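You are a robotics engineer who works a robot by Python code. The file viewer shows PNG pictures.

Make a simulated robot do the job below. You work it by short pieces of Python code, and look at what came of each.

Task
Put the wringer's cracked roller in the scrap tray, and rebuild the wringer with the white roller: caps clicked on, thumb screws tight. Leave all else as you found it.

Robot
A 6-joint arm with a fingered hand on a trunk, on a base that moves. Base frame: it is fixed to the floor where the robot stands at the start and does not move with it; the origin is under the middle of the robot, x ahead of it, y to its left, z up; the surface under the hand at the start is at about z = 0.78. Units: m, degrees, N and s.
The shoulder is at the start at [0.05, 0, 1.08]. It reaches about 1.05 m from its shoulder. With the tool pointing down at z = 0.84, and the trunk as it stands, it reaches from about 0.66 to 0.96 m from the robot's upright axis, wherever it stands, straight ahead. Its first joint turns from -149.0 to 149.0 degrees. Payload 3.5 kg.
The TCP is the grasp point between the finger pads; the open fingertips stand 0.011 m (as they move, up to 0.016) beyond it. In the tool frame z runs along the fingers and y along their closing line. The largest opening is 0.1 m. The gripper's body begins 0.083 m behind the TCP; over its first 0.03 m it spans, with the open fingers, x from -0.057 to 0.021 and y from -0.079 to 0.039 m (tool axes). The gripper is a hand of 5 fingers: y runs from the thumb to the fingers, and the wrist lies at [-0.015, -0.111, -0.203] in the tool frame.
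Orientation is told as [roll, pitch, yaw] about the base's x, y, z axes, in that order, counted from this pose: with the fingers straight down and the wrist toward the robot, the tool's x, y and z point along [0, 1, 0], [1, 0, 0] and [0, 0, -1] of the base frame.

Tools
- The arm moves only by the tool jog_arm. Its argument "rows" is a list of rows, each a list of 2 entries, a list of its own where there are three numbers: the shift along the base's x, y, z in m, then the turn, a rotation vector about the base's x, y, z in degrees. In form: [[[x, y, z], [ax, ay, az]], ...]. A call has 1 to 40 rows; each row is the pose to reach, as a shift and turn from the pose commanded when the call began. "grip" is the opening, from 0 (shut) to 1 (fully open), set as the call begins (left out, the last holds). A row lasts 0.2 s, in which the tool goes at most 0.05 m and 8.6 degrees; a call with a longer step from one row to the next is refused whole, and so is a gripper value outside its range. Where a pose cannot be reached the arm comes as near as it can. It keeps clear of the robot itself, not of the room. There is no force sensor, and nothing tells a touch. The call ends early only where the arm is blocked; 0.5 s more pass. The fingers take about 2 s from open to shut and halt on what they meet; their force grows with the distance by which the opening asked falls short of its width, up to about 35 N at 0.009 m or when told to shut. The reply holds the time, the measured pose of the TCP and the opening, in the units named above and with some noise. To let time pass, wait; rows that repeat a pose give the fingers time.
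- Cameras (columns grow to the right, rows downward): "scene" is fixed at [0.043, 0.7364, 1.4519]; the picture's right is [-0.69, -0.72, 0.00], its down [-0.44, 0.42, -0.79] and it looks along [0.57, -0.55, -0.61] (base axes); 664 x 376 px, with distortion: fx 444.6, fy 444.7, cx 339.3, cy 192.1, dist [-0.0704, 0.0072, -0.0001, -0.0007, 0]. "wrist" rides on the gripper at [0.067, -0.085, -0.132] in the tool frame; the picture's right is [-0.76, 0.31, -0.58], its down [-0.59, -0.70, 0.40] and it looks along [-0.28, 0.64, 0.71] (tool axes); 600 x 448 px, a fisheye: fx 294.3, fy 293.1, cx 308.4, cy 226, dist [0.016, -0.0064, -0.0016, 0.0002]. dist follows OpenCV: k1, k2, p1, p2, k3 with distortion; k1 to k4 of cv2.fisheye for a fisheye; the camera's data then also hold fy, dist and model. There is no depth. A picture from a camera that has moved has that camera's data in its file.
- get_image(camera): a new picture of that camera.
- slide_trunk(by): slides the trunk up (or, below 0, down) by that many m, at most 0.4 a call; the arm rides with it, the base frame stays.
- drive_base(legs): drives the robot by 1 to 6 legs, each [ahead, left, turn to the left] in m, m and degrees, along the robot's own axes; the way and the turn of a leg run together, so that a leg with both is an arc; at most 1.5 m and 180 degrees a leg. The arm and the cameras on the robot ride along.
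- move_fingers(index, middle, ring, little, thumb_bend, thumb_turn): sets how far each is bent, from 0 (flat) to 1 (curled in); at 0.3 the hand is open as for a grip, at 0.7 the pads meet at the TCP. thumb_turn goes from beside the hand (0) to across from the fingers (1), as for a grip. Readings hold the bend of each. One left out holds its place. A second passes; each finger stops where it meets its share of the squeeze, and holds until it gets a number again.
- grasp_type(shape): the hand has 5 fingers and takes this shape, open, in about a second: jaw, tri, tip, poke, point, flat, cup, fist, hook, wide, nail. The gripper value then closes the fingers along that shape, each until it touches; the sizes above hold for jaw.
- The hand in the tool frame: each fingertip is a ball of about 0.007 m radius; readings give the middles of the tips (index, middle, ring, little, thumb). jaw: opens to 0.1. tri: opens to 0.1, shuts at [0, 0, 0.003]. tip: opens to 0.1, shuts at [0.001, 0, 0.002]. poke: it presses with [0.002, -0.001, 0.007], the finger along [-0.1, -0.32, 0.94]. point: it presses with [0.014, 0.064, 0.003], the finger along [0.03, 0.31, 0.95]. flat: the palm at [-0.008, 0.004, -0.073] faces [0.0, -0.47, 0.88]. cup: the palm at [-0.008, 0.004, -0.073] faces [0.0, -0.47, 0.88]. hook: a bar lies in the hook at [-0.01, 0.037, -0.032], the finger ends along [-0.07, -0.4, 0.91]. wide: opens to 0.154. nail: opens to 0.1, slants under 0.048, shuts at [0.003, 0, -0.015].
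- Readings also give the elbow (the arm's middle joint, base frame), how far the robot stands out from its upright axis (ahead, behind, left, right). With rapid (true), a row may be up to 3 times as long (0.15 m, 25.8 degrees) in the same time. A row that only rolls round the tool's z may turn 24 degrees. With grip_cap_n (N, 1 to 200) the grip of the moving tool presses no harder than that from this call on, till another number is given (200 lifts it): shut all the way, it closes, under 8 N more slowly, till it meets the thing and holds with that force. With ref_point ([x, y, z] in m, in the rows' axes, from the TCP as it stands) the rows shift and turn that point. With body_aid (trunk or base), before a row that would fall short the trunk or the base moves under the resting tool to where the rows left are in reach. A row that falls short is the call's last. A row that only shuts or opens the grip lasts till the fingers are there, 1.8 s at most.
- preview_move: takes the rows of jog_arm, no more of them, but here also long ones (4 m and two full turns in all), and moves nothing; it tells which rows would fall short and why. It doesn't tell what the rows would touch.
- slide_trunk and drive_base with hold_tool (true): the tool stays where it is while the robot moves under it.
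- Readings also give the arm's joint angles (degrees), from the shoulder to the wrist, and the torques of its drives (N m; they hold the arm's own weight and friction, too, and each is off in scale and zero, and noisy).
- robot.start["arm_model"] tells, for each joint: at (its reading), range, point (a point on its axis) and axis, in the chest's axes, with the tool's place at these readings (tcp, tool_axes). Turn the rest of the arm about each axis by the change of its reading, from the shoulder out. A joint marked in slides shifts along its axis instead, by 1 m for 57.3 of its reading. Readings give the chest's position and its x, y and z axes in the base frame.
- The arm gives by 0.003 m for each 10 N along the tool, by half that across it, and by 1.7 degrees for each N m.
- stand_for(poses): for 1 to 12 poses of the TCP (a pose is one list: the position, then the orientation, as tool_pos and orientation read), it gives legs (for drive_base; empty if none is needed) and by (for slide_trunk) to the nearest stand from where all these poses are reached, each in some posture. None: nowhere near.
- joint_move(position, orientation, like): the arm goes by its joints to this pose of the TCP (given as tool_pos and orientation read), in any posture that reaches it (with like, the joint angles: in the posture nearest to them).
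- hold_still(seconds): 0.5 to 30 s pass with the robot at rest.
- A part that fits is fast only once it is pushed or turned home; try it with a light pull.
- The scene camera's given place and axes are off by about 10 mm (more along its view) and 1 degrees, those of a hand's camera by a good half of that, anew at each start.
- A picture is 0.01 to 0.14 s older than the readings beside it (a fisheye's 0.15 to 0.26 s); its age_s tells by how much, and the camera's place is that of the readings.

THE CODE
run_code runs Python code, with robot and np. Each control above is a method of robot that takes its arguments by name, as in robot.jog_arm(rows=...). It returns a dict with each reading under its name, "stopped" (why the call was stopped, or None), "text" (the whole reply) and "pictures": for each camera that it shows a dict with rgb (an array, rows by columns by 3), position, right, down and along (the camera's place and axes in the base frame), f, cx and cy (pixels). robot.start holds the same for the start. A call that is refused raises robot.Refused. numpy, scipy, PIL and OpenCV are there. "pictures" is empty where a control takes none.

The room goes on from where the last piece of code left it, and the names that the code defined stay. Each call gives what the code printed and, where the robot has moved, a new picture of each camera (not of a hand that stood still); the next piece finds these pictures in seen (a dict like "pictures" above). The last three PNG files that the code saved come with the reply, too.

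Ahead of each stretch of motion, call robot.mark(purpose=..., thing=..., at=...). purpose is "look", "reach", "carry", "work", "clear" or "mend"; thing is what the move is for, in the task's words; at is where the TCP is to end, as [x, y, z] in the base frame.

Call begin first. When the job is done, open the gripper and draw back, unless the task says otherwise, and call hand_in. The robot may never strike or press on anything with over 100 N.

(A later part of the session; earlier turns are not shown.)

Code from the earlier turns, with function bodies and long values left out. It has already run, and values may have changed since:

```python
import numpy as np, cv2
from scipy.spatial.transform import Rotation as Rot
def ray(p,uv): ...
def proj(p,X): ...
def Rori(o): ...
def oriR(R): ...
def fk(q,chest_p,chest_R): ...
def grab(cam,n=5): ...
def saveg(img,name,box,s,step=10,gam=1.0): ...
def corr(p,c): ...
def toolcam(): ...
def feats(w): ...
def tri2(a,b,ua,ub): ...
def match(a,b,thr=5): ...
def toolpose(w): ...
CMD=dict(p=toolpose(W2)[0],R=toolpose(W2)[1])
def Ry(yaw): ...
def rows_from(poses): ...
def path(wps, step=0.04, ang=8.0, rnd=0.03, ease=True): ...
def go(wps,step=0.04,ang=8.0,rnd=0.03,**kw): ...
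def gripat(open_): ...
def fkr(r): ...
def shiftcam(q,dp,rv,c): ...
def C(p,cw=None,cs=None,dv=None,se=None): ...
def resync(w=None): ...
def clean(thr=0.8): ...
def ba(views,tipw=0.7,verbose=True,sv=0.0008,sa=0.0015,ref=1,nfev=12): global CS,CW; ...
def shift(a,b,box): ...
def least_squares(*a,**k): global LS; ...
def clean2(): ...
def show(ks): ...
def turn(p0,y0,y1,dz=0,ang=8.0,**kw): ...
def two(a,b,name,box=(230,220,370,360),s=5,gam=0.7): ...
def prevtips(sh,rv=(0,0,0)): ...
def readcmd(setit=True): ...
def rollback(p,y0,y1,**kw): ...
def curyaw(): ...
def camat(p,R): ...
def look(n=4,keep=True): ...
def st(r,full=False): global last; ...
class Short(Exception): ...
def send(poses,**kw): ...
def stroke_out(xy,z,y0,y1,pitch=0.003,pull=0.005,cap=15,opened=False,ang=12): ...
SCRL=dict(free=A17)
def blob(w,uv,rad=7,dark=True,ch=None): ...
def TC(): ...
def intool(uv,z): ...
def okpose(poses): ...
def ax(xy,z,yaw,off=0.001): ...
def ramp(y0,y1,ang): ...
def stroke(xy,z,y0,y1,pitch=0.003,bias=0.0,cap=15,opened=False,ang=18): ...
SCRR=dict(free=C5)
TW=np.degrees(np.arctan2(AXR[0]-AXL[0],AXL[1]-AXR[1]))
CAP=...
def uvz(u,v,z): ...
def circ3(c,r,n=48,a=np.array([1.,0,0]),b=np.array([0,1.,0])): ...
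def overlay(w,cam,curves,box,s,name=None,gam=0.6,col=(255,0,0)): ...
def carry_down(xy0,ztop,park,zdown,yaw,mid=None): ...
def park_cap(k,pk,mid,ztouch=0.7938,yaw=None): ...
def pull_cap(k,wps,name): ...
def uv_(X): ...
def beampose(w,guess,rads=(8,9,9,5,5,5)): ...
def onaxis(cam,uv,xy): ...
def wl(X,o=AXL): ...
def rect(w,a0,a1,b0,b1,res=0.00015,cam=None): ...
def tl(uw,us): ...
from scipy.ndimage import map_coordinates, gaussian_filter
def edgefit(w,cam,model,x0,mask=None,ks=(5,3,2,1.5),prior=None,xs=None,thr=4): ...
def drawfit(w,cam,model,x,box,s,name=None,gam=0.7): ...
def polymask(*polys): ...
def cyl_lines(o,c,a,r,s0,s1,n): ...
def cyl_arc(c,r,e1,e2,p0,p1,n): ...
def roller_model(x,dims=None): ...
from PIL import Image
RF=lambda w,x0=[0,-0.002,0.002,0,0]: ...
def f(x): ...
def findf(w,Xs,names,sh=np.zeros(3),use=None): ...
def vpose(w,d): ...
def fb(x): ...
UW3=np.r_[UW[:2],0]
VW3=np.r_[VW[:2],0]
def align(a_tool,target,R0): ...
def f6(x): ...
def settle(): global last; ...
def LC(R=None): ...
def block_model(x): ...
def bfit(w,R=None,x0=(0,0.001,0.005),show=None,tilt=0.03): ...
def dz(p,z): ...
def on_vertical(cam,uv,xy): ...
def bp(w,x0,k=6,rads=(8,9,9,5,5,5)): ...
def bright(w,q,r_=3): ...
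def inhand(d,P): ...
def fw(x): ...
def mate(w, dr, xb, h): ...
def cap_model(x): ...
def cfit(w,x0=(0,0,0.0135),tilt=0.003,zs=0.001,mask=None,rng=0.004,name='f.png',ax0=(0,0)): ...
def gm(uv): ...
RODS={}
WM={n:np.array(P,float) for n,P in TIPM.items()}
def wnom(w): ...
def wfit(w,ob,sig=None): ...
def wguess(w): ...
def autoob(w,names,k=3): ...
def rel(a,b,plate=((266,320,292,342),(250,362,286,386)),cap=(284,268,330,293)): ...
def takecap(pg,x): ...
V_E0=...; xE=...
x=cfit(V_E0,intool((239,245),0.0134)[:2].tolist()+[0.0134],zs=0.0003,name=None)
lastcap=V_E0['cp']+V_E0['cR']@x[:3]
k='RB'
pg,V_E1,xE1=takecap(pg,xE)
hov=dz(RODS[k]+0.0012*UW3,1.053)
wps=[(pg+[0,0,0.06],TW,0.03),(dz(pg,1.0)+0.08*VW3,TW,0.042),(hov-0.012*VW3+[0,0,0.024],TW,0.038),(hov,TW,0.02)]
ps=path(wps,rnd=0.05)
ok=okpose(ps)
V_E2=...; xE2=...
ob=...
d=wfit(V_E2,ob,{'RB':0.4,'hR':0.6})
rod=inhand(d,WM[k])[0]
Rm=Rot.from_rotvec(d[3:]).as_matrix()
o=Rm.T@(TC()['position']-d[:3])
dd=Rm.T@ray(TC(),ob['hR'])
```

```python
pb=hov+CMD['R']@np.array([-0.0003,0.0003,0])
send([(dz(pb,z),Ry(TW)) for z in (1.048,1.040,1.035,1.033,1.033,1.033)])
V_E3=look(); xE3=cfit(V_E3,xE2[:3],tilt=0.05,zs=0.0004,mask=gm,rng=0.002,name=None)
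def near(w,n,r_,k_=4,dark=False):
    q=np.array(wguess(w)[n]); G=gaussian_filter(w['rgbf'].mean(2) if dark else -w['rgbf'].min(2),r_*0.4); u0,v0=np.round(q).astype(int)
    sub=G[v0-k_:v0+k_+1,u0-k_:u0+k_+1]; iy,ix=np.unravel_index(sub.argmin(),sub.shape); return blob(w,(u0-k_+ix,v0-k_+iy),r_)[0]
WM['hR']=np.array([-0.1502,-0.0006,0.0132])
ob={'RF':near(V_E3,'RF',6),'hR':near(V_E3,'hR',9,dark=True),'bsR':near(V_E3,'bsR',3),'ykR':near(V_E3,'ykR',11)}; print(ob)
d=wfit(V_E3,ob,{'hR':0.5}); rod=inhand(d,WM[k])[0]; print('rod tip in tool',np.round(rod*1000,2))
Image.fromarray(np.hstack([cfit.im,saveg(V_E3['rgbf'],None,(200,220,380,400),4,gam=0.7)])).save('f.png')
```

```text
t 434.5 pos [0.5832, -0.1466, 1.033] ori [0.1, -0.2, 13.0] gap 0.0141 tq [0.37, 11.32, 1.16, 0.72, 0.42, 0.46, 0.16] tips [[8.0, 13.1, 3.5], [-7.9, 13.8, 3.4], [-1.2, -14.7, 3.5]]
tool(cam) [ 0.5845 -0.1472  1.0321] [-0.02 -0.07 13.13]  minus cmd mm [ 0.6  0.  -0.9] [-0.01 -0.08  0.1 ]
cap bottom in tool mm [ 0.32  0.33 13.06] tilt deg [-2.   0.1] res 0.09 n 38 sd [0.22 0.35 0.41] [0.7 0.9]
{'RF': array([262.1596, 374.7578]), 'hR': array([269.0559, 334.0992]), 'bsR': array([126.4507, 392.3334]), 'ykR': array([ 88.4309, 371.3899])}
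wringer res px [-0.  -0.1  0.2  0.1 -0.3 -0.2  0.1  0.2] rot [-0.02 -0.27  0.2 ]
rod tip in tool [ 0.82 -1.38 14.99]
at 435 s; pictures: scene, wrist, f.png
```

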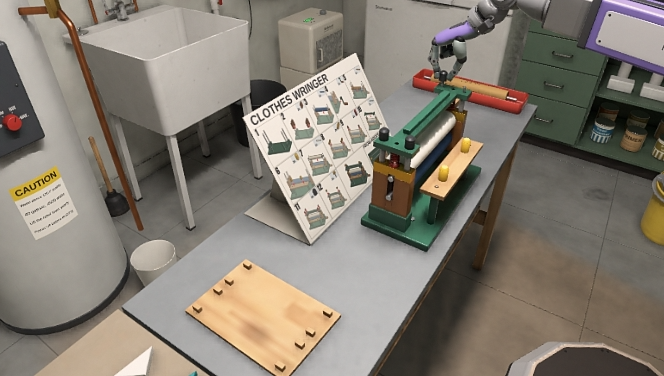

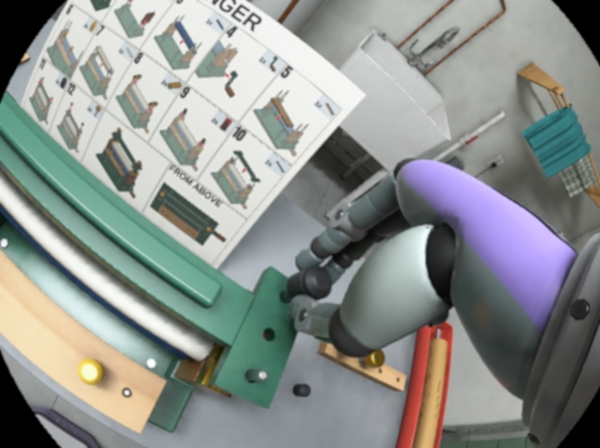

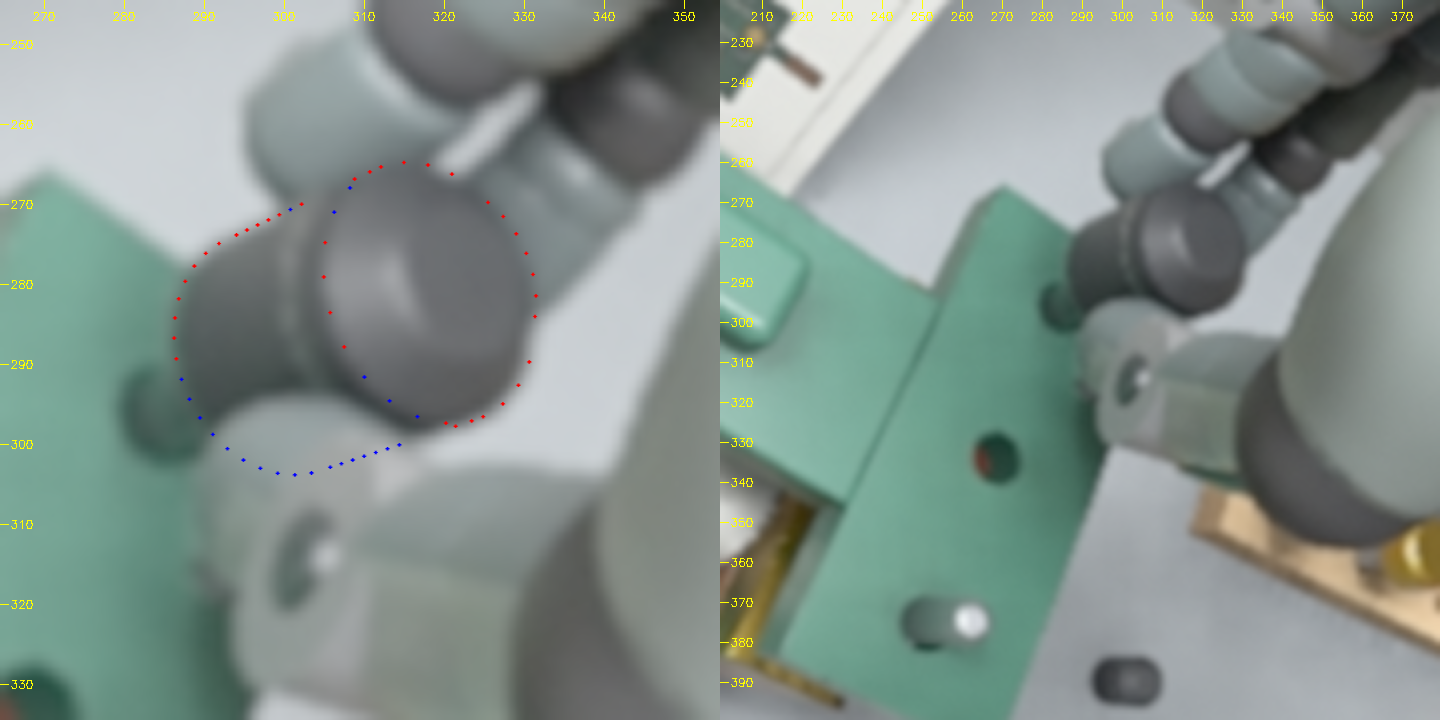

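```python
pb=pb+CMD['R']@np.array([0.0004,-0.0016,0])
r=send([(dz(pb,z),Ry(TW)) for z in (1.0325,1.031,1.029,1.027,1.025,1.024,1.024)])
V_E4=look(); xE4=cfit(V_E4,xE2[:3],tilt=0.05,zs=0.0004,mask=gm,rng=0.002,name=None)
ob={'RF':near(V_E4,'RF',6),'hR':near(V_E4,'hR',9,dark=True),'bsR':near(V_E4,'bsR',3),'ykR':near(V_E4,'ykR',11)}
d=wfit(V_E4,ob,{'hR':0.5}); rod=inhand(d,WM[k])[0]; print('rod tip in tool',np.round(rod*1000,2))
Image.fromarray(np.hstack([cfit.im,saveg(V_E4['rgbf'],None,(200,220,380,400),4,gam=0.7)])).save('f.png')
```

```text
t 436.0 pos [0.5819, -0.146, 1.0238] ori [0.1, -0.2, 13.0] gap 0.0141 tq [-0.44, 10.85, 0.82, 0.33, 0.52, 0.47, 0.24] tips [[8.0, 13.1, 3.5], [-7.9, 13.8, 3.4], [-1.2, -14.7, 3.5]]
tool(cam) [ 0.5842 -0.1468  1.0245] [-0.05 -0.22 13.11]  minus cmd mm [2.  0.4 0.5] [-0.   -0.22  0.08]
cap bottom in tool mm [-0.02 -0.08 13.09] tilt deg [0.1 2.2] res 0.14 n 37 sd [0.28 0.41 0.43] [0.7 1.2]
wringer res px [-0.  -0.   0.2  0.1 -0.3 -0.1  0.1  0.1] rot [-0.03 -0.2   0.16]
rod tip in tool [0.03 0.11 8.28]
at 436 s; pictures: scene, wrist, f.png
```

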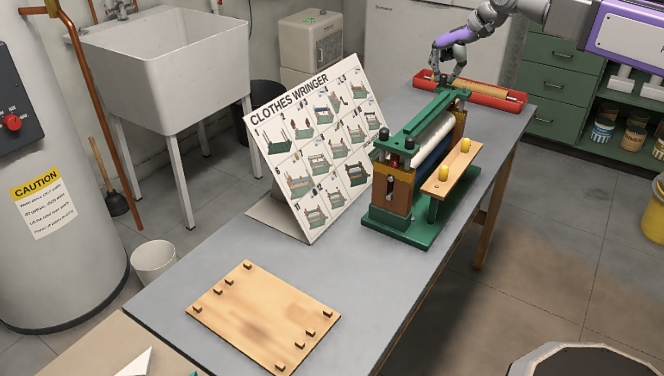

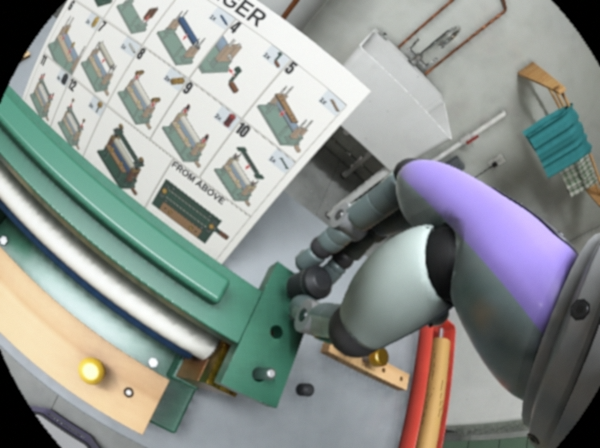

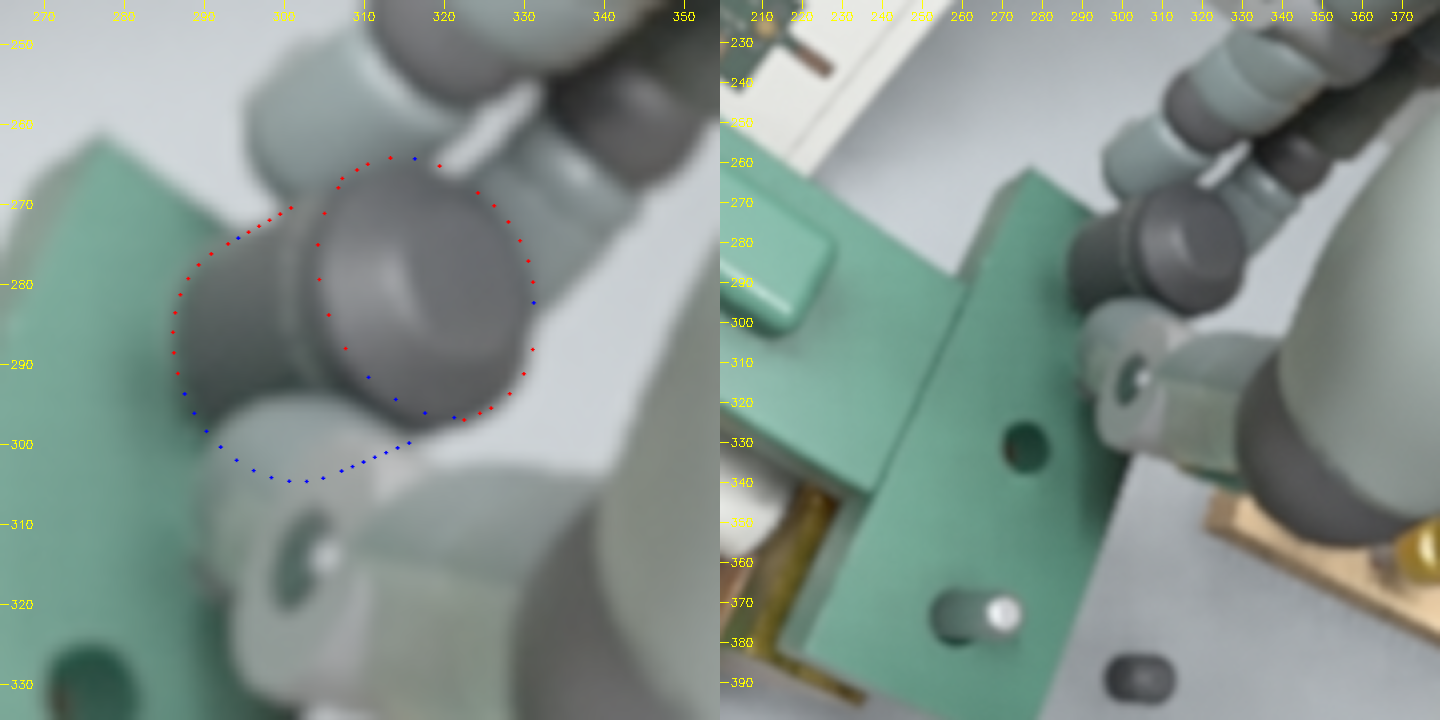

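```python
def presspull(pb):
    robot.mark(purpose='work',thing='cap',at=list(dz(pb,1.017)))
    r1=send([(dz(pb,z),Ry(TW)) for z in (1.022,1.0195,1.017,1.014,1.011,1.008,1.007,1.007)],grip=0.0,grip_cap_n=14)
    a=look()
    if r1['tool_pos'][2]>1.0185: return a,None
    r2=send([(dz(pb,z),Ry(TW)) for z in (1.011,1.016,1.0185,1.0195,1.0195,1.0195)])
    return a,look()
V_E5,V_E6=presspull(pb)
Image.fromarray(np.hstack([saveg(w['rgbf'],None,(245,245,345,395),5.5,gam=0.7) for w in (CAP['RB']['open'],V_E5,V_E6) if w is not None])).save('f.png')
```

```text
t 437.7 pos [0.5822, -0.1472, 1.0134] ori [0.1, -0.3, 12.9] gap 0.0152 tq [-0.86, 2.0, 1.38, -1.84, 0.07, -1.63, 0.01] tips [[10.0, 13.7, 3.0], [-9.7, 11.8, 2.8], [-0.2, -12.7, 1.6]]
tool(cam) [ 0.5827 -0.1463  1.0137] [ 0.09 -0.33 13.14]  minus cmd mm [0.5 0.9 6.7] [ 0.16 -0.3   0.1 ]
t 439.0 pos [0.5814, -0.1484, 1.0163] ori [0.1, 0.0, 13.1] gap 0.0127 tq [-0.59, 12.93, 1.01, 0.39, 1.13, 0.92, 0.24] tips [[10.0, 13.7, 3.0], [-10.5, 11.6, 3.3], [-0.4, -13.1, 2.7]]
tool(cam) [ 0.583  -0.1469  1.0168] [-0.07 -0.06 13.13]  minus cmd mm [ 0.7  0.3 -2.7] [-0.06 -0.07  0.09]
at 439 s; pictures: scene, wrist, f.png
```

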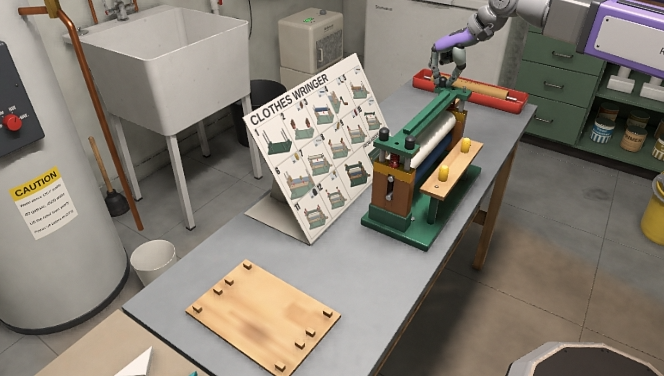

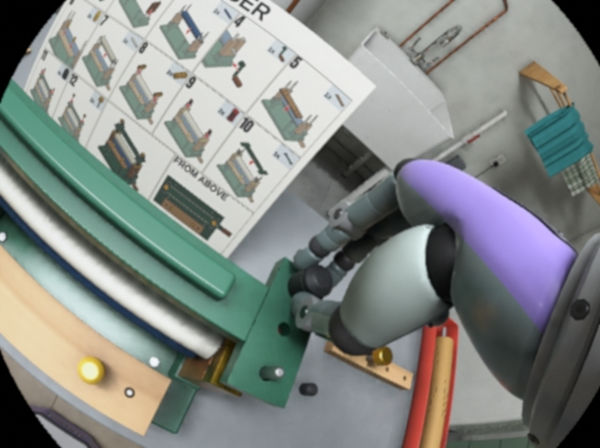

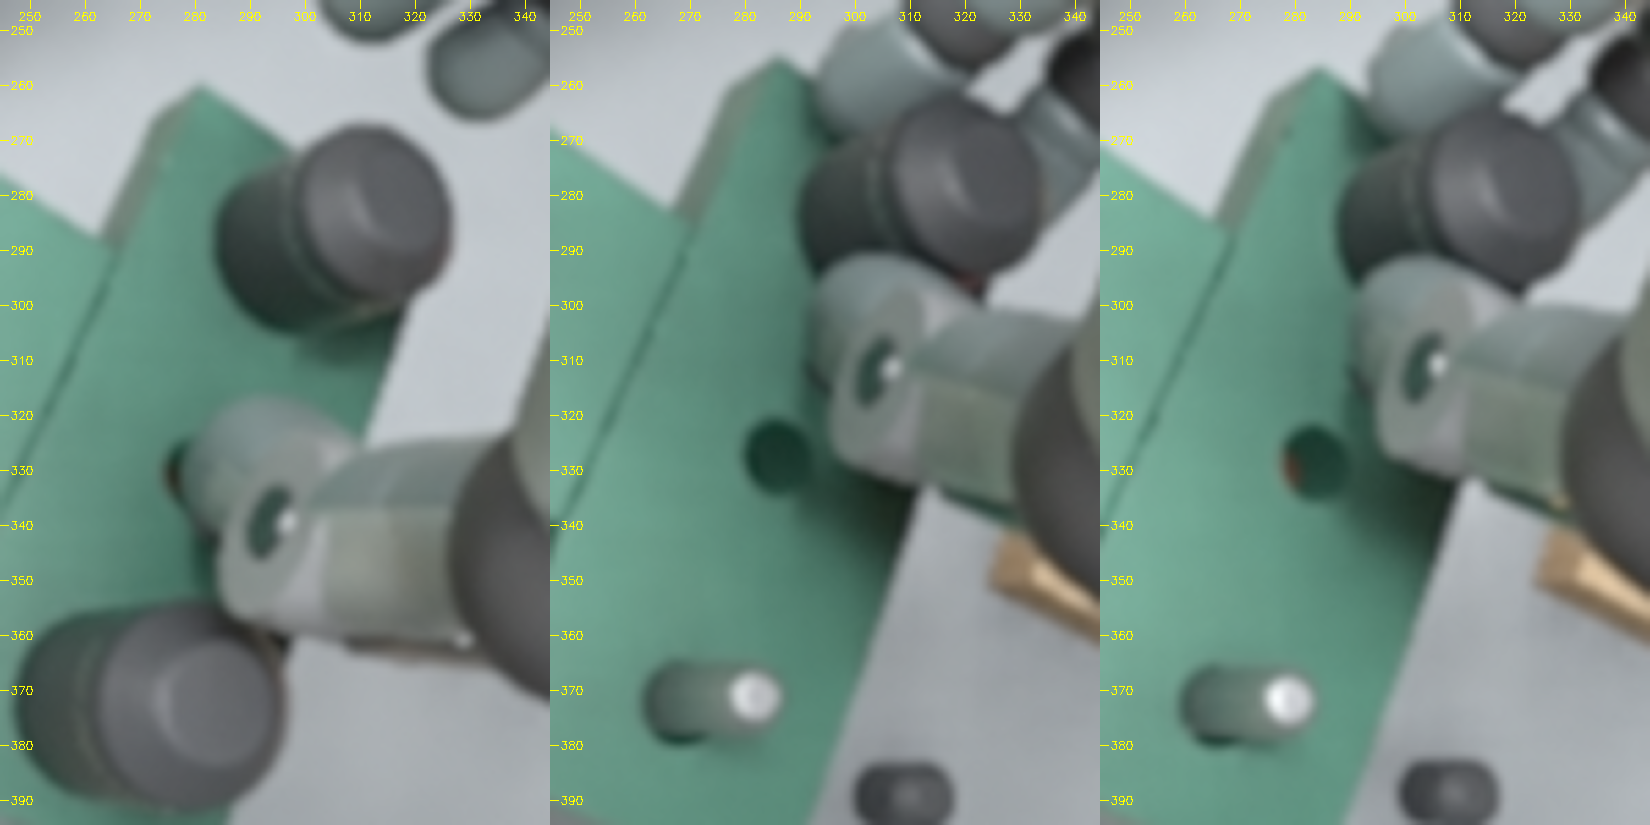

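```python
robot.mark(purpose='clear',thing='cap',at=list(dz(pb,1.05)))
send([(dz(pb,1.017),Ry(TW))]*4,grip=0.42)
V_E7=look()
Image.fromarray(np.hstack([saveg(w['rgbf'],None,(245,245,345,395),4,gam=0.7) for w in (CAP['RB']['open'],V_E7)])).save('g.png')
offR=pb-RODS['RB']; offR[2]=0; print(uv_(offR)*1000)
go([(dz(pb,1.045),TW,0.025)])
pg=dz(lastcap,0.7945)+0.001*UW3
robot.mark(purpose='reach',thing='cap',at=list(pg))
wps=[(dz(pb,1.056)-0.03*VW3,TW,0.03),(dz(pg,1.0)+0.02*VW3,TW,0.042),(pg+[0,0,0.06],TW,0.042),(pg,TW,0.02)]
ps=path(wps,rnd=0.05); print([uv_(p).tolist() for p,R in ps]); ok=okpose(ps); print(ok)
if ok[0]:
    send(ps+[ps[-1]]*2)
    V_F0=look(); xF=cfit(V_F0,zs=0.0004)
```

```text
t 440.3 pos [0.5814, -0.1461, 1.017] ori [0.2, -0.1, 13.0] gap 0.0376 tq [0.75, 11.35, 0.68, -0.04, 0.35, 0.55, 0.24] tips [[8.7, 28.1, 4.2], [-9.4, 28.6, 3.7], [-1.0, -27.6, 3.1]]
tool(cam) [ 0.5818 -0.1456  1.0156] [ 0.04 -0.04 13.17]  minus cmd mm [-0.4  1.6 -1.4] [ 0.05 -0.03  0.14]
[-0.1  0.1  0. ]
t 441.3 pos [0.5821, -0.147, 1.0445] ori [0.2, -0.1, 13.0] gap 0.0403 tq [0.92, 11.27, 1.23, 1.78, 0.39, 0.52, 0.1] tips [[8.7, 27.8, 4.0], [-9.4, 28.6, 3.7], [-0.5, -28.7, 3.4]]
[[0.5312, -0.2937, 1.05], [0.5304, -0.3251, 1.049], [0.529, -0.3622, 1.0317], [0.5276, -0.3984, 1.0137], [0.5267, -0.4241, 0.988], [0.5263, -0.4368, 0.9528], [0.5263, -0.4424, 0.9122], [0.5262, -0.4479, 0.8717], [0.5262, -0.45, 0.8432], [0.5262, -0.4504, 0.8238], [0.5262, -0.4504, 0.8043], [0.5262, -0.4504, 0.7945]]
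(True, 'every row is in reach')
t 444.2 pos [0.6173, -0.3148, 0.7938] ori [0.2, -0.1, 13.0] gap 0.0403 tq [0.48, 12.66, 0.96, -12.49, 0.52, 0.42, 0.12] tips [[8.7, 27.8, 4.0], [-9.4, 28.6, 3.7], [0.2, -28.6, 2.8]]
tool(cam) [ 0.6179 -0.3134  0.7934] [-0.08 -0.09 13.16]  minus cmd mm [ 0.5  0.6 -1.1] [-0.06 -0.1   0.13]
cap bottom in tool mm [ 0.62 -1.6  13.5 ] tilt deg [0. 0.] res 0.07 n 53 sd [0.18 0.22 0.35] [0.2 0.2]
at 444 s; pictures: scene, wrist, g.png, f.png
```

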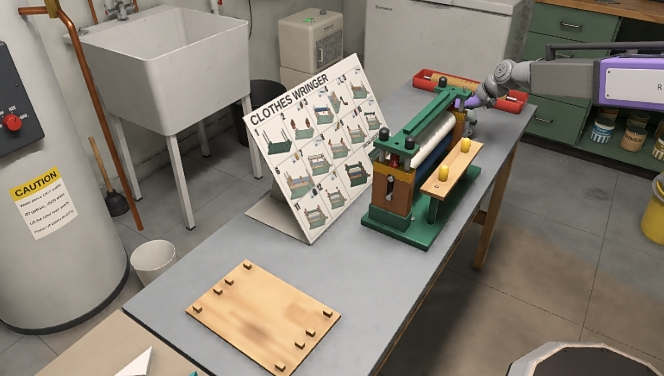

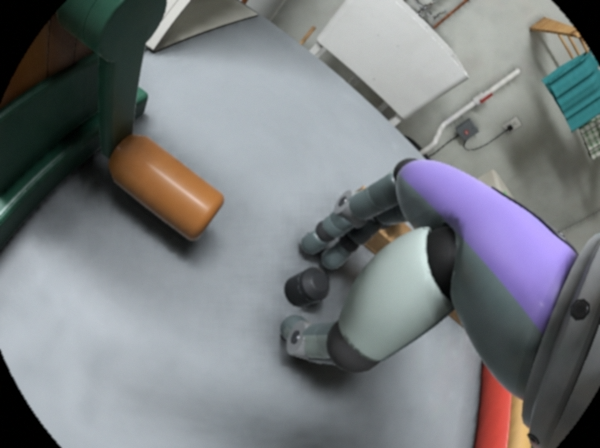

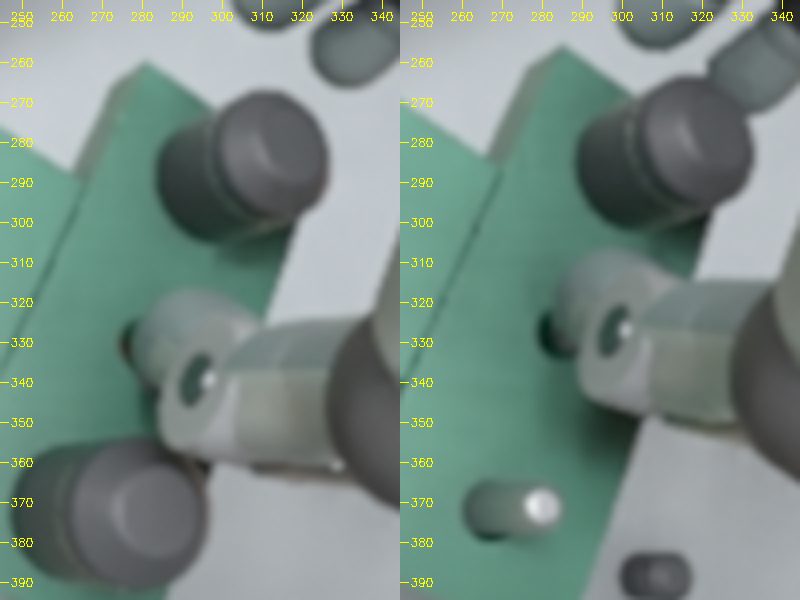

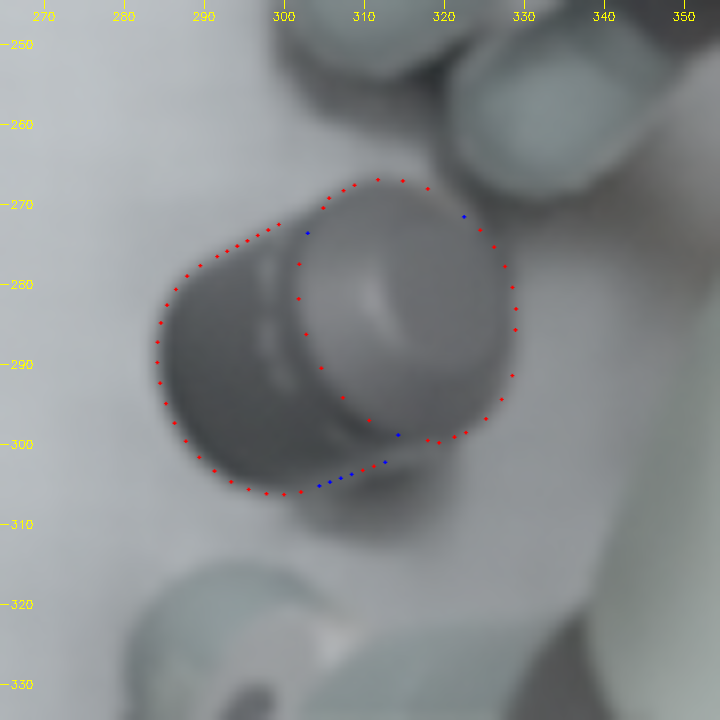

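```python
k='RF'
pg,V_F1,xF1=takecap(pg,xF)
hov=dz(RODS[k]+offR+0.0005*UW3,1.052)
robot.mark(purpose='carry',thing='cap',at=list(dz(hov,1.018)))
wps=[(pg+[0,0,0.07],TW,0.03),(dz(pg,1.0)+0.04*VW3-0.015*UW3,TW,0.042),(hov-0.012*VW3+[0,0,0.022],TW,0.038),(hov,TW,0.02)]
ps=path(wps,rnd=0.05); print([uv_(p).tolist() for p,R in ps]); ok=okpose(ps); print(ok)
if ok[0]:
    send(ps+[ps[-1]]*2)
    V_F2=look(); xF2=cfit(V_F2,xF1[:3],tilt=0.05,zs=0.0004,mask=gm,rng=0.002,name=None); print(wguess(V_F2)); print(last['joint angles'])
    Image.fromarray(np.hstack([cfit.im,saveg(V_F2['rgbf'],None,(200,220,380,400),4,gam=0.7)])).save('f.png')
```

```text
t 446.0 pos [0.6167, -0.3127, 0.7951] ori [0.2, -0.1, 13.0] gap 0.0158 tq [0.39, 11.8, 0.72, -12.17, 0.56, 0.4, 0.24] tips [[9.6, 11.8, 3.2], [-9.1, 11.2, 4.4], [-0.3, -16.4, 2.0]]
t 446.7 pos [0.6166, -0.3127, 0.795] ori [0.2, -0.1, 13.0] gap 0.0151 tq [0.47, 12.28, 0.97, -12.38, 0.58, 0.3, 0.18] tips [[8.1, 12.3, 4.1], [-6.6, 9.5, 2.7], [-0.4, -16.3, 3.1]]
tool(cam) [ 0.6163 -0.3124  0.7934] [ 0.04  0.02 13.09]  minus cmd mm [-0.5  1.  -1.1] [0.03 0.03 0.06]
cap bottom in tool mm [-0.64 -1.74 13.53] tilt deg [1.7 2.9] res 0.17 n 37 sd [0.27 0.34 0.39] [0.6 1. ]
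[[0.5258, -0.4496, 0.8092], [0.5258, -0.4496, 0.8385], [0.5248, -0.4467, 0.8687], [0.5211, -0.4367, 0.9082], [0.5169, -0.4251, 0.9473], [0.5117, -0.41, 0.9837], [0.5047, -0.3877, 1.0111], [0.496, -0.3589, 1.0316], [0.4869, -0.3284, 1.0507], [0.4778, -0.2979, 1.0695], [0.4758, -0.2839, 1.0606], [0.4758, -0.2792, 1.052]]
(True, 'every row is in reach')
t 449.7 pos [0.5284, -0.1587, 1.0506] ori [0.1, -0.1, 13.0] gap 0.0103 tq [0.99, 9.61, 1.67, 3.07, 0.46, 0.59, 0.1] tips [[7.4, 11.4, 3.9], [-9.2, 9.9, 4.1], [-1.1, -17.3, 3.4]]
tool(cam) [ 0.5285 -0.1595  1.0516] [-0.07 -0.17 13.21]  minus cmd mm [ 0.4 -0.  -0.4] [-0.03 -0.18  0.18]
cap bottom in tool mm [-1.05 -2.06 13.61] tilt deg [0.4 1.8] res 0.11 n 33 sd [0.22 0.37 0.39] [0.6 1. ]
{'LB': [47.1, 35.7], 'LF': [-4.0, 63.7], 'RB': [306.9, 238.0], 'RF': [281.3, 297.7], 'bsL': [3.4, 209.1], 'bsR': [155.0, 337.5], 'ykL': [14.1, 214.6], 'ykR': [126.5, 312.7], 'hL': [21.5, 60.7], 'hR': [285.5, 271.8]}
[16.6, 95.5, 0.0, 0.3, 11.3, -60.0, -18.8]
at 450 s; pictures: scene, wrist, f.png
```

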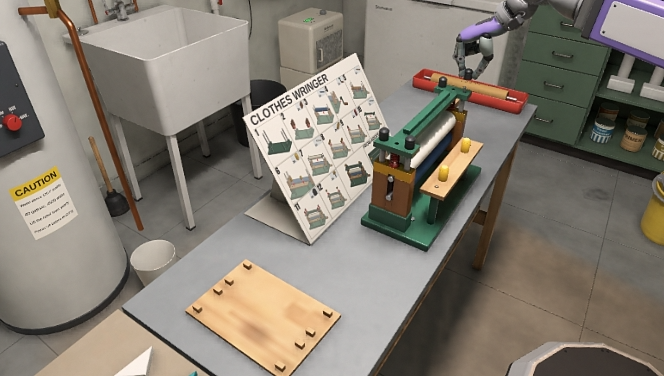

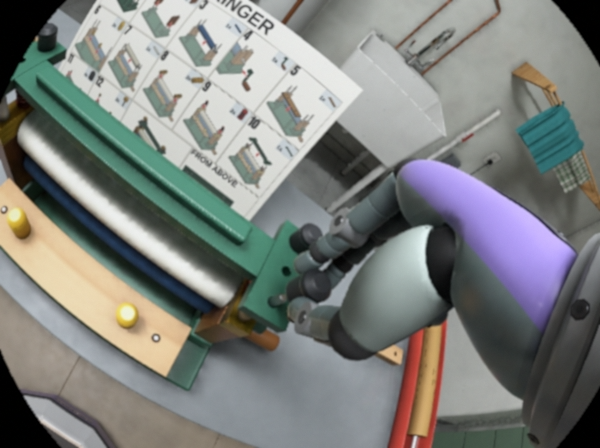

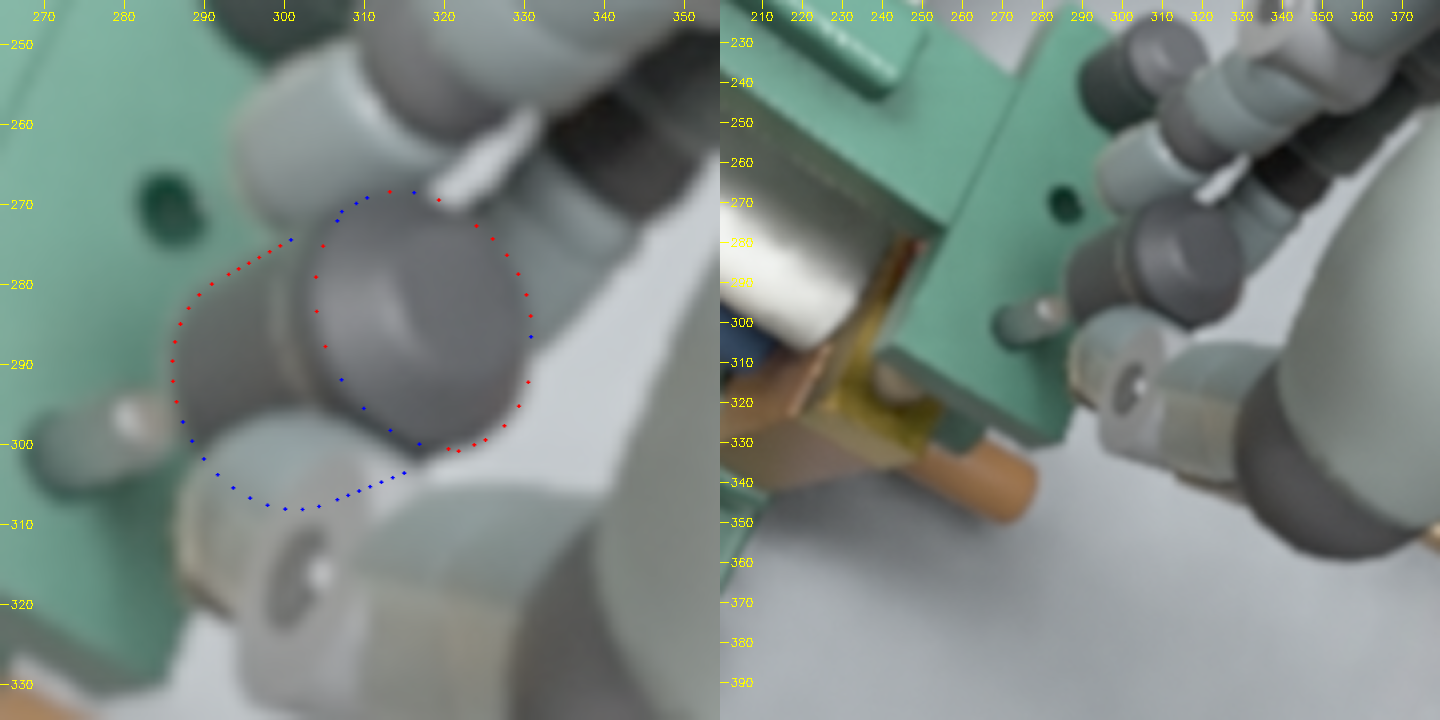

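```python
ob={'RF':(281.6,297.0),'hR':blob(V_F2,(285.8,270.5),6)[0],'bsR':near(V_F2,'bsR',3),'ykR':near(V_F2,'ykR',10),'ykL':near(V_F2,'ykL',7)}; print(ob)
d=wfit(V_F2,ob,{'RF':0.4,'ykL':1.0}); rod=inhand(d,WM[k])[0]; print('rod tip in tool',np.round(rod*1000,2))
dd=(rod-xF2[:3])*[1,1,0]; print(dd*1000)
pb=hov+CMD['R']@(dd*np.array([1,0.7,0]))
ps=[(dz(pb,z),Ry(TW)) for z in (1.047,1.040,1.035,1.033,1.033,1.033)]
print(okpose(ps+[(dz(pb,1.007),Ry(TW))]))
if np.abs(dd).max()<0.004:
    send(ps)
    V_F3=look(); xF3=cfit(V_F3,xF2[:3],tilt=0.05,zs=0.0004,mask=gm,rng=0.002,name=None); print(wguess(V_F3)); print(last['joint angles'])
    Image.fromarray(np.hstack([cfit.im,saveg(V_F3['rgbf'],None,(200,220,380,400),4,gam=0.7)])).save('f.png')
```

```text
{'RF': (281.6, 297.0), 'hR': array([285.8625, 270.9819]), 'bsR': array([155.5937, 337.4916]), 'ykR': array([126.4822, 312.2578]), 'ykL': array([ 14.0068, 214.2919])}
wringer res px [ 0.  -0.1  0.   0.  -0.3 -0.2  0.1  0.2  0.   0. ] rot [-0.01 -0.2   0.16]
rod tip in tool [ 0.24 -0.07 34.59]
[1.2816 1.9866 0.    ]
(True, 'every row is in reach')
t 451.1 pos [0.5299, -0.1571, 1.0313] ori [0.2, -0.1, 13.0] gap 0.0101 tq [0.7, 9.75, 0.28, 0.83, 0.51, 0.62, 0.17] tips [[8.3, 10.4, 2.6], [-9.2, 9.9, 4.1], [-1.1, -17.3, 3.4]]
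tool(cam) [ 0.5294 -0.157   1.0326] [ 0.05 -0.12 13.11]  minus cmd mm [ 0.2  0.9 -0.4] [ 0.08 -0.1   0.08]
cap bottom in tool mm [-0.68 -2.31 13.64] tilt deg [-0.3  2.2] res 0.16 n 32 sd [0.27 0.38 0.4 ] [0.6 1.2]
{'LB': [48.0, 19.2], 'LF': [-6.3, 46.4], 'RB': [322.4, 230.6], 'RF': [297.5, 293.9], 'bsL': [-1.8, 201.4], 'bsR': [158.1, 338.1], 'ykL': [8.6, 206.2], 'ykR': [127.7, 311.5], 'hL': [20.5, 44.6], 'hR': [300.1, 266.6]}
[16.4, 93.3, 0.0, 0.3, 11.5, -57.8, -19.0]
at 451 s; pictures: scene, wrist, f.png
```

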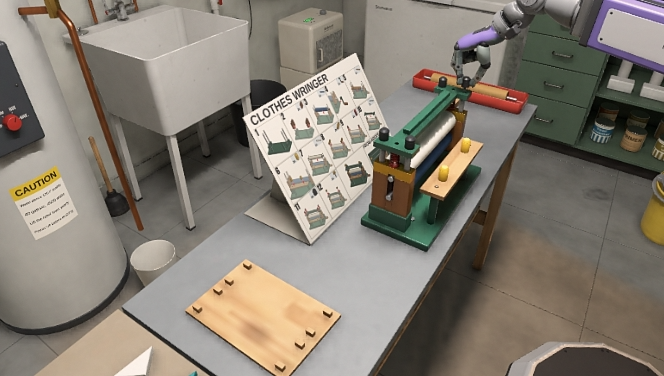

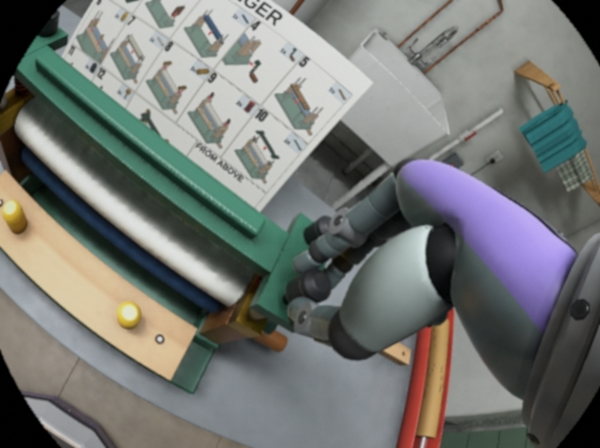

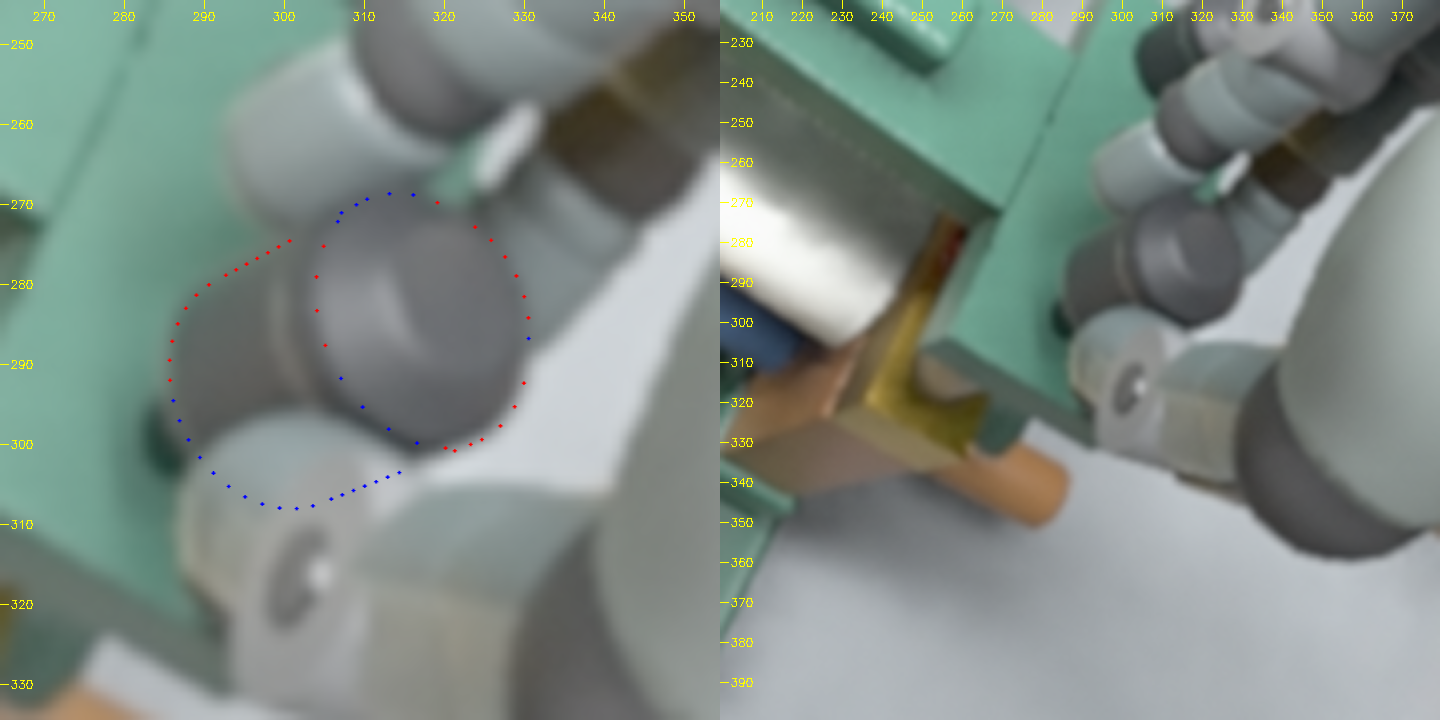

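```python
dF2=d
def addpt(name,w,d,uv,z):
    Rm=Rot.from_rotvec(d[3:]).as_matrix(); o=Rm.T@(TC()['position']-d[:3]); dd=Rm.T@ray(TC(),np.array(uv,float)); WM[name]=o+dd*(z-o[2])/dd[2]; return WM[name]
addpt('cRF',V_F2,dF2,(244.3,305.6),0.0132); addpt('nRF',V_F2,dF2,(256,276.2),0.0132); print(WM['cRF']*1000,WM['nRF']*1000)
ob={'cRF':(256.3,303.5),'nRF':(269.8,272.2),'bsR':near(V_F3,'bsR',3),'ykR':near(V_F3,'ykR',10)}; print(ob)
d=wfit(V_F3,ob,{'cRF':0.4,'nRF':0.4}); rod=inhand(d,WM[k])[0]; print('rod tip in tool',np.round(rod*1000,2))
Image.fromarray(np.hstack([saveg(V_F2['rgbf'],None,(230,260,290,320),12,gam=0.7),saveg(V_F3['rgbf'],None,(240,260,300,320),12,gam=0.7)])).save('f.png')
```

```text
[-133.1017  -42.4292   13.2   ] [-131.1747  -18.599    13.2   ]
{'cRF': (256.3, 303.5), 'nRF': (269.8, 272.2), 'bsR': array([159.434 , 338.5874]), 'ykR': array([128.5928, 311.915 ])}
wringer res px [ 0.8  0.1 -0.2 -0.1 -0.3 -0.1  0.1  0.1] rot [-0.01 -0.37  0.2 ]
rod tip in tool [-1.71 -1.43 16.7 ]
at 451 s; pictures: f.png
```

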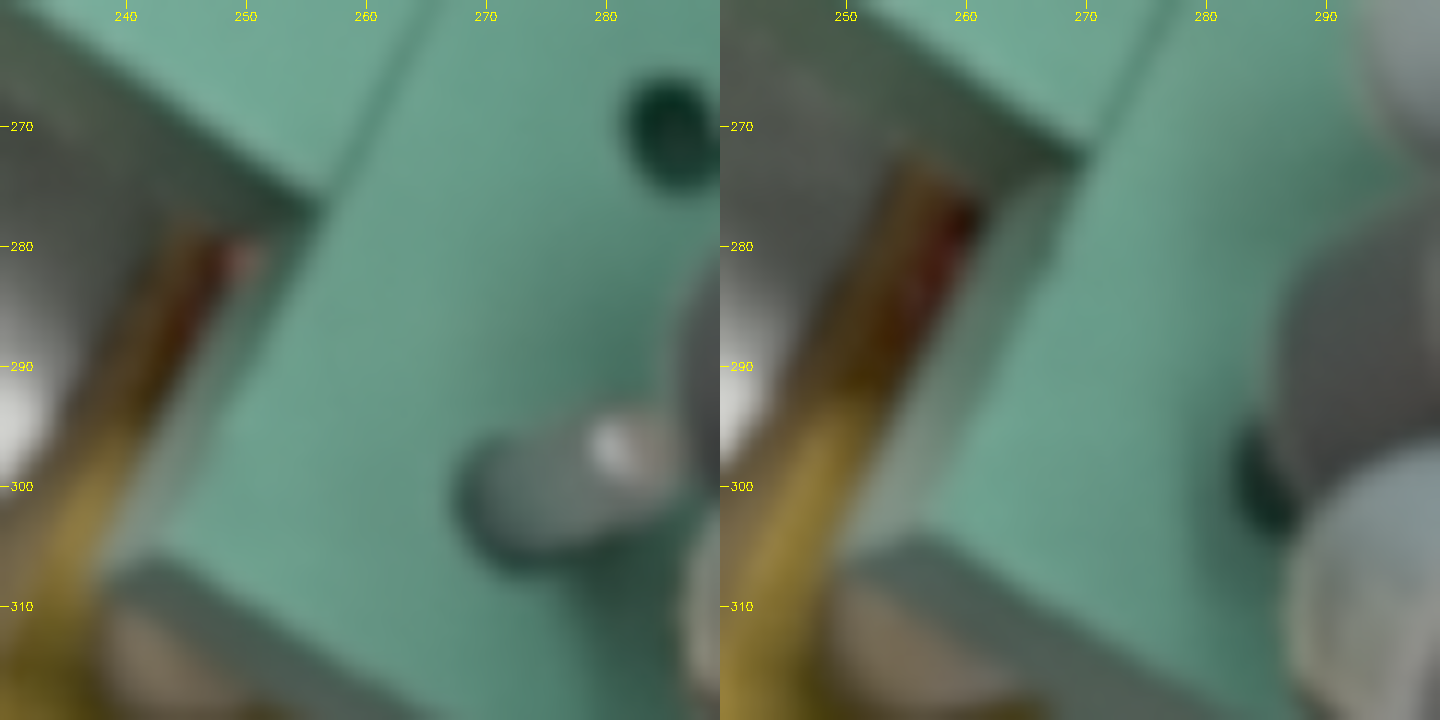

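```python
addpt('cRF',V_F2,dF2,(242.7,305.4),0.0132); addpt('nRF',V_F2,dF2,(256.6,276.6),0.0132)
ob.update({'cRF':(256.0,303.5),'nRF':(270.2,272.3)})
d=wfit(V_F3,ob,{'cRF':0.3,'nRF':0.3}); rod=inhand(d,WM[k])[0]; print('rod tip in tool',np.round(rod*1000,2))
dd=(rod-np.array([-0.0008,-0.0020,0]))*[1,1,0]; print(dd*1000)
pb=pb+CMD['R']@dd
r=send([(dz(pb,z),Ry(TW)) for z in (1.0325,1.031,1.029,1.027,1.025,1.024,1.024)])
V_F4=look(); xF4=cfit(V_F4,xF2[:3],tilt=0.05,zs=0.0004,mask=gm,rng=0.002,name=None)
Image.fromarray(np.hstack([cfit.im,saveg(V_F4['rgbf'],None,(200,220,380,400),4,gam=0.7)])).save('f.png')
```

```text
wringer res px [ 0.  -0.1  0.   0.1 -0.3 -0.1  0.1  0.1] rot [-0.03 -0.3   0.09]
rod tip in tool [-1.74 -1.39 16.46]
[-0.938   0.6117  0.    ]
t 452.7 pos [0.5298, -0.1575, 1.0242] ori [0.2, -0.1, 13.0] gap 0.0104 tq [0.12, 10.37, 0.28, 0.8, 0.46, 0.46, 0.11] tips [[8.3, 10.4, 2.6], [-9.2, 9.9, 4.1], [-1.1, -17.3, 3.4]]
tool(cam) [ 0.5317 -0.1573  1.0241] [-0.03 -0.15 13.05]  minus cmd mm [1.7 1.4 0.1] [ 0.01 -0.16  0.02]
cap bottom in tool mm [-0.79 -0.99 13.58] tilt deg [ 0.2 -1.1] res 0.1 n 34 sd [0.22 0.36 0.37] [0.5 1. ]
at 453 s; pictures: scene, wrist, f.png
```

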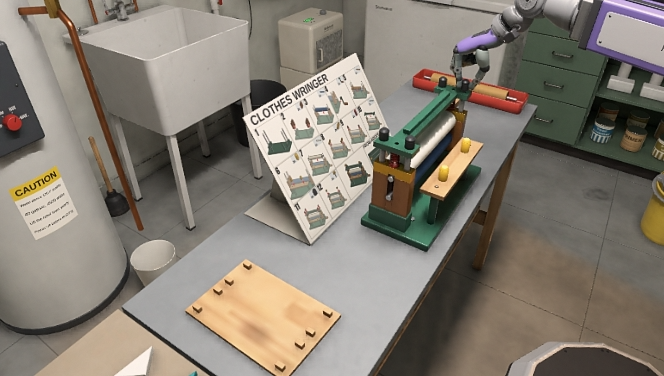

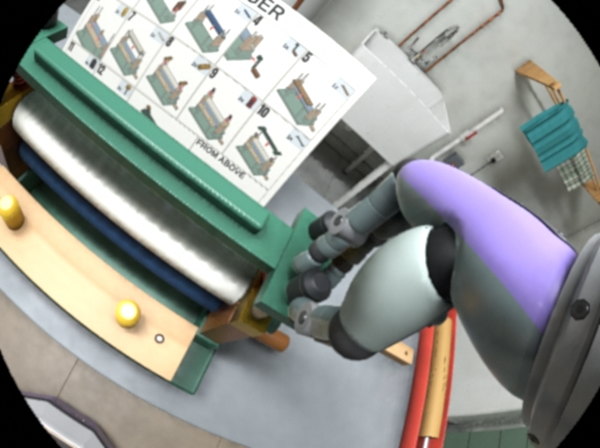

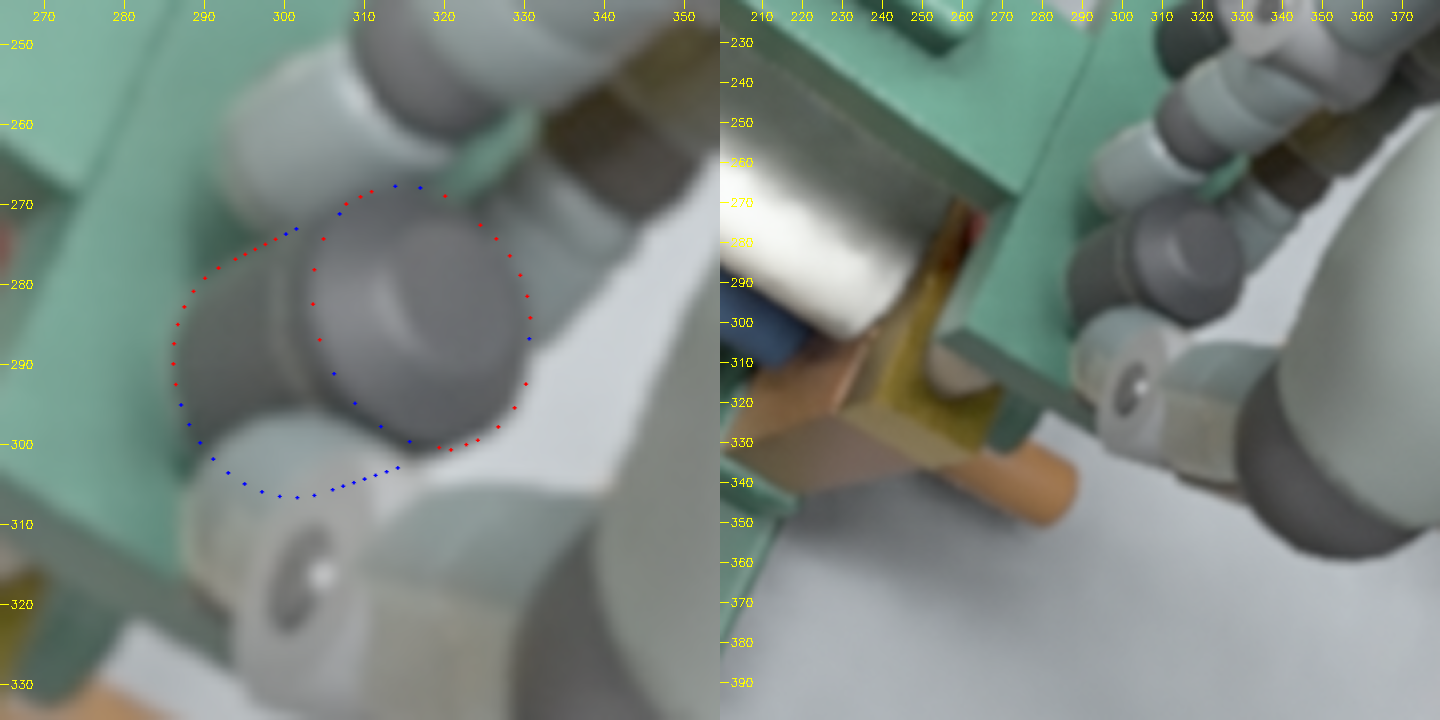

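```python
V_F5,V_F6=presspull(pb)
Image.fromarray(np.hstack([saveg(w['rgbf'],None,(235,225,355,345),5,gam=0.7) for w in (CAP['RF']['open'],V_F5,V_F6) if w is not None])).save('f.png')
for nm,S in (('L',SCRL),('R',SCRR)):
    for n,v in S.items():
        if isinstance(v,dict) and 'cp' in v: print(nm,n,v['cp'],np.round(oriR(v['cR']),2),v['tp'],v['r']['finger_gap'])
        elif not isinstance(v,dict): print(nm,n,v)
```

```text
t 454.4 pos [0.5306, -0.1588, 1.013] ori [0.0, -0.4, 13.0] gap 0.0101 tq [0.24, 1.59, 0.83, -3.35, -0.47, -2.1, 0.02] tips [[8.4, 8.9, 3.5], [-9.4, 8.8, 2.9], [0.2, -16.3, 2.2]]
tool(cam) [ 0.531  -0.1574  1.0143] [-0.01 -0.48 13.03]  minus cmd mm [1.  1.3 7.3] [ 0.1  -0.47  0.  ]
t 455.7 pos [0.5305, -0.1587, 1.0166] ori [0.0, 0.0, 13.0] gap 0.0097 tq [-0.57, 12.28, 0.73, 0.56, 1.17, 1.27, 0.31] tips [[9.1, 10.0, 3.3], [-8.0, 8.7, 4.1], [-0.1, -15.8, 3.4]]
tool(cam) [ 0.5313 -0.1594  1.0154] [-0.17 -0.09 13.08]  minus cmd mm [ 1.3 -0.7 -4.1] [-0.14 -0.13  0.05]
L free [0.4889 0.1394 1.0618] [ 0.  0. 96.] [0.4898 0.1398 1.0627] 0.0218
L park (array([ 0.7027, -0.3258,  0.8378]), 13.6)
L parkview [ 0.7027 -0.3258  0.8355] [ 0.   0.  13.6] [ 0.7033 -0.3256  0.8376] 0.0224
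L rel [ 0.7027 -0.3258  0.8375] [ 0.   0.  13.6] [ 0.7032 -0.3261  0.8374] 0.0445
R free [ 0.5571 -0.1526  1.0618] [ 0.  0. 68.] [ 0.558  -0.1532  1.0604] 0.0234
R park (array([ 0.7167, -0.3746,  0.8385]), 13.6)
R parkview [ 0.7167 -0.3746  0.8378] [ 0.   0.  13.6] [ 0.7174 -0.374   0.839 ] 0.0236
R rel [ 0.7167 -0.3746  0.8383] [ 0.   0.  13.6] [ 0.7161 -0.3734  0.8373] 0.0439
at 456 s; pictures: scene, wrist, f.png
```

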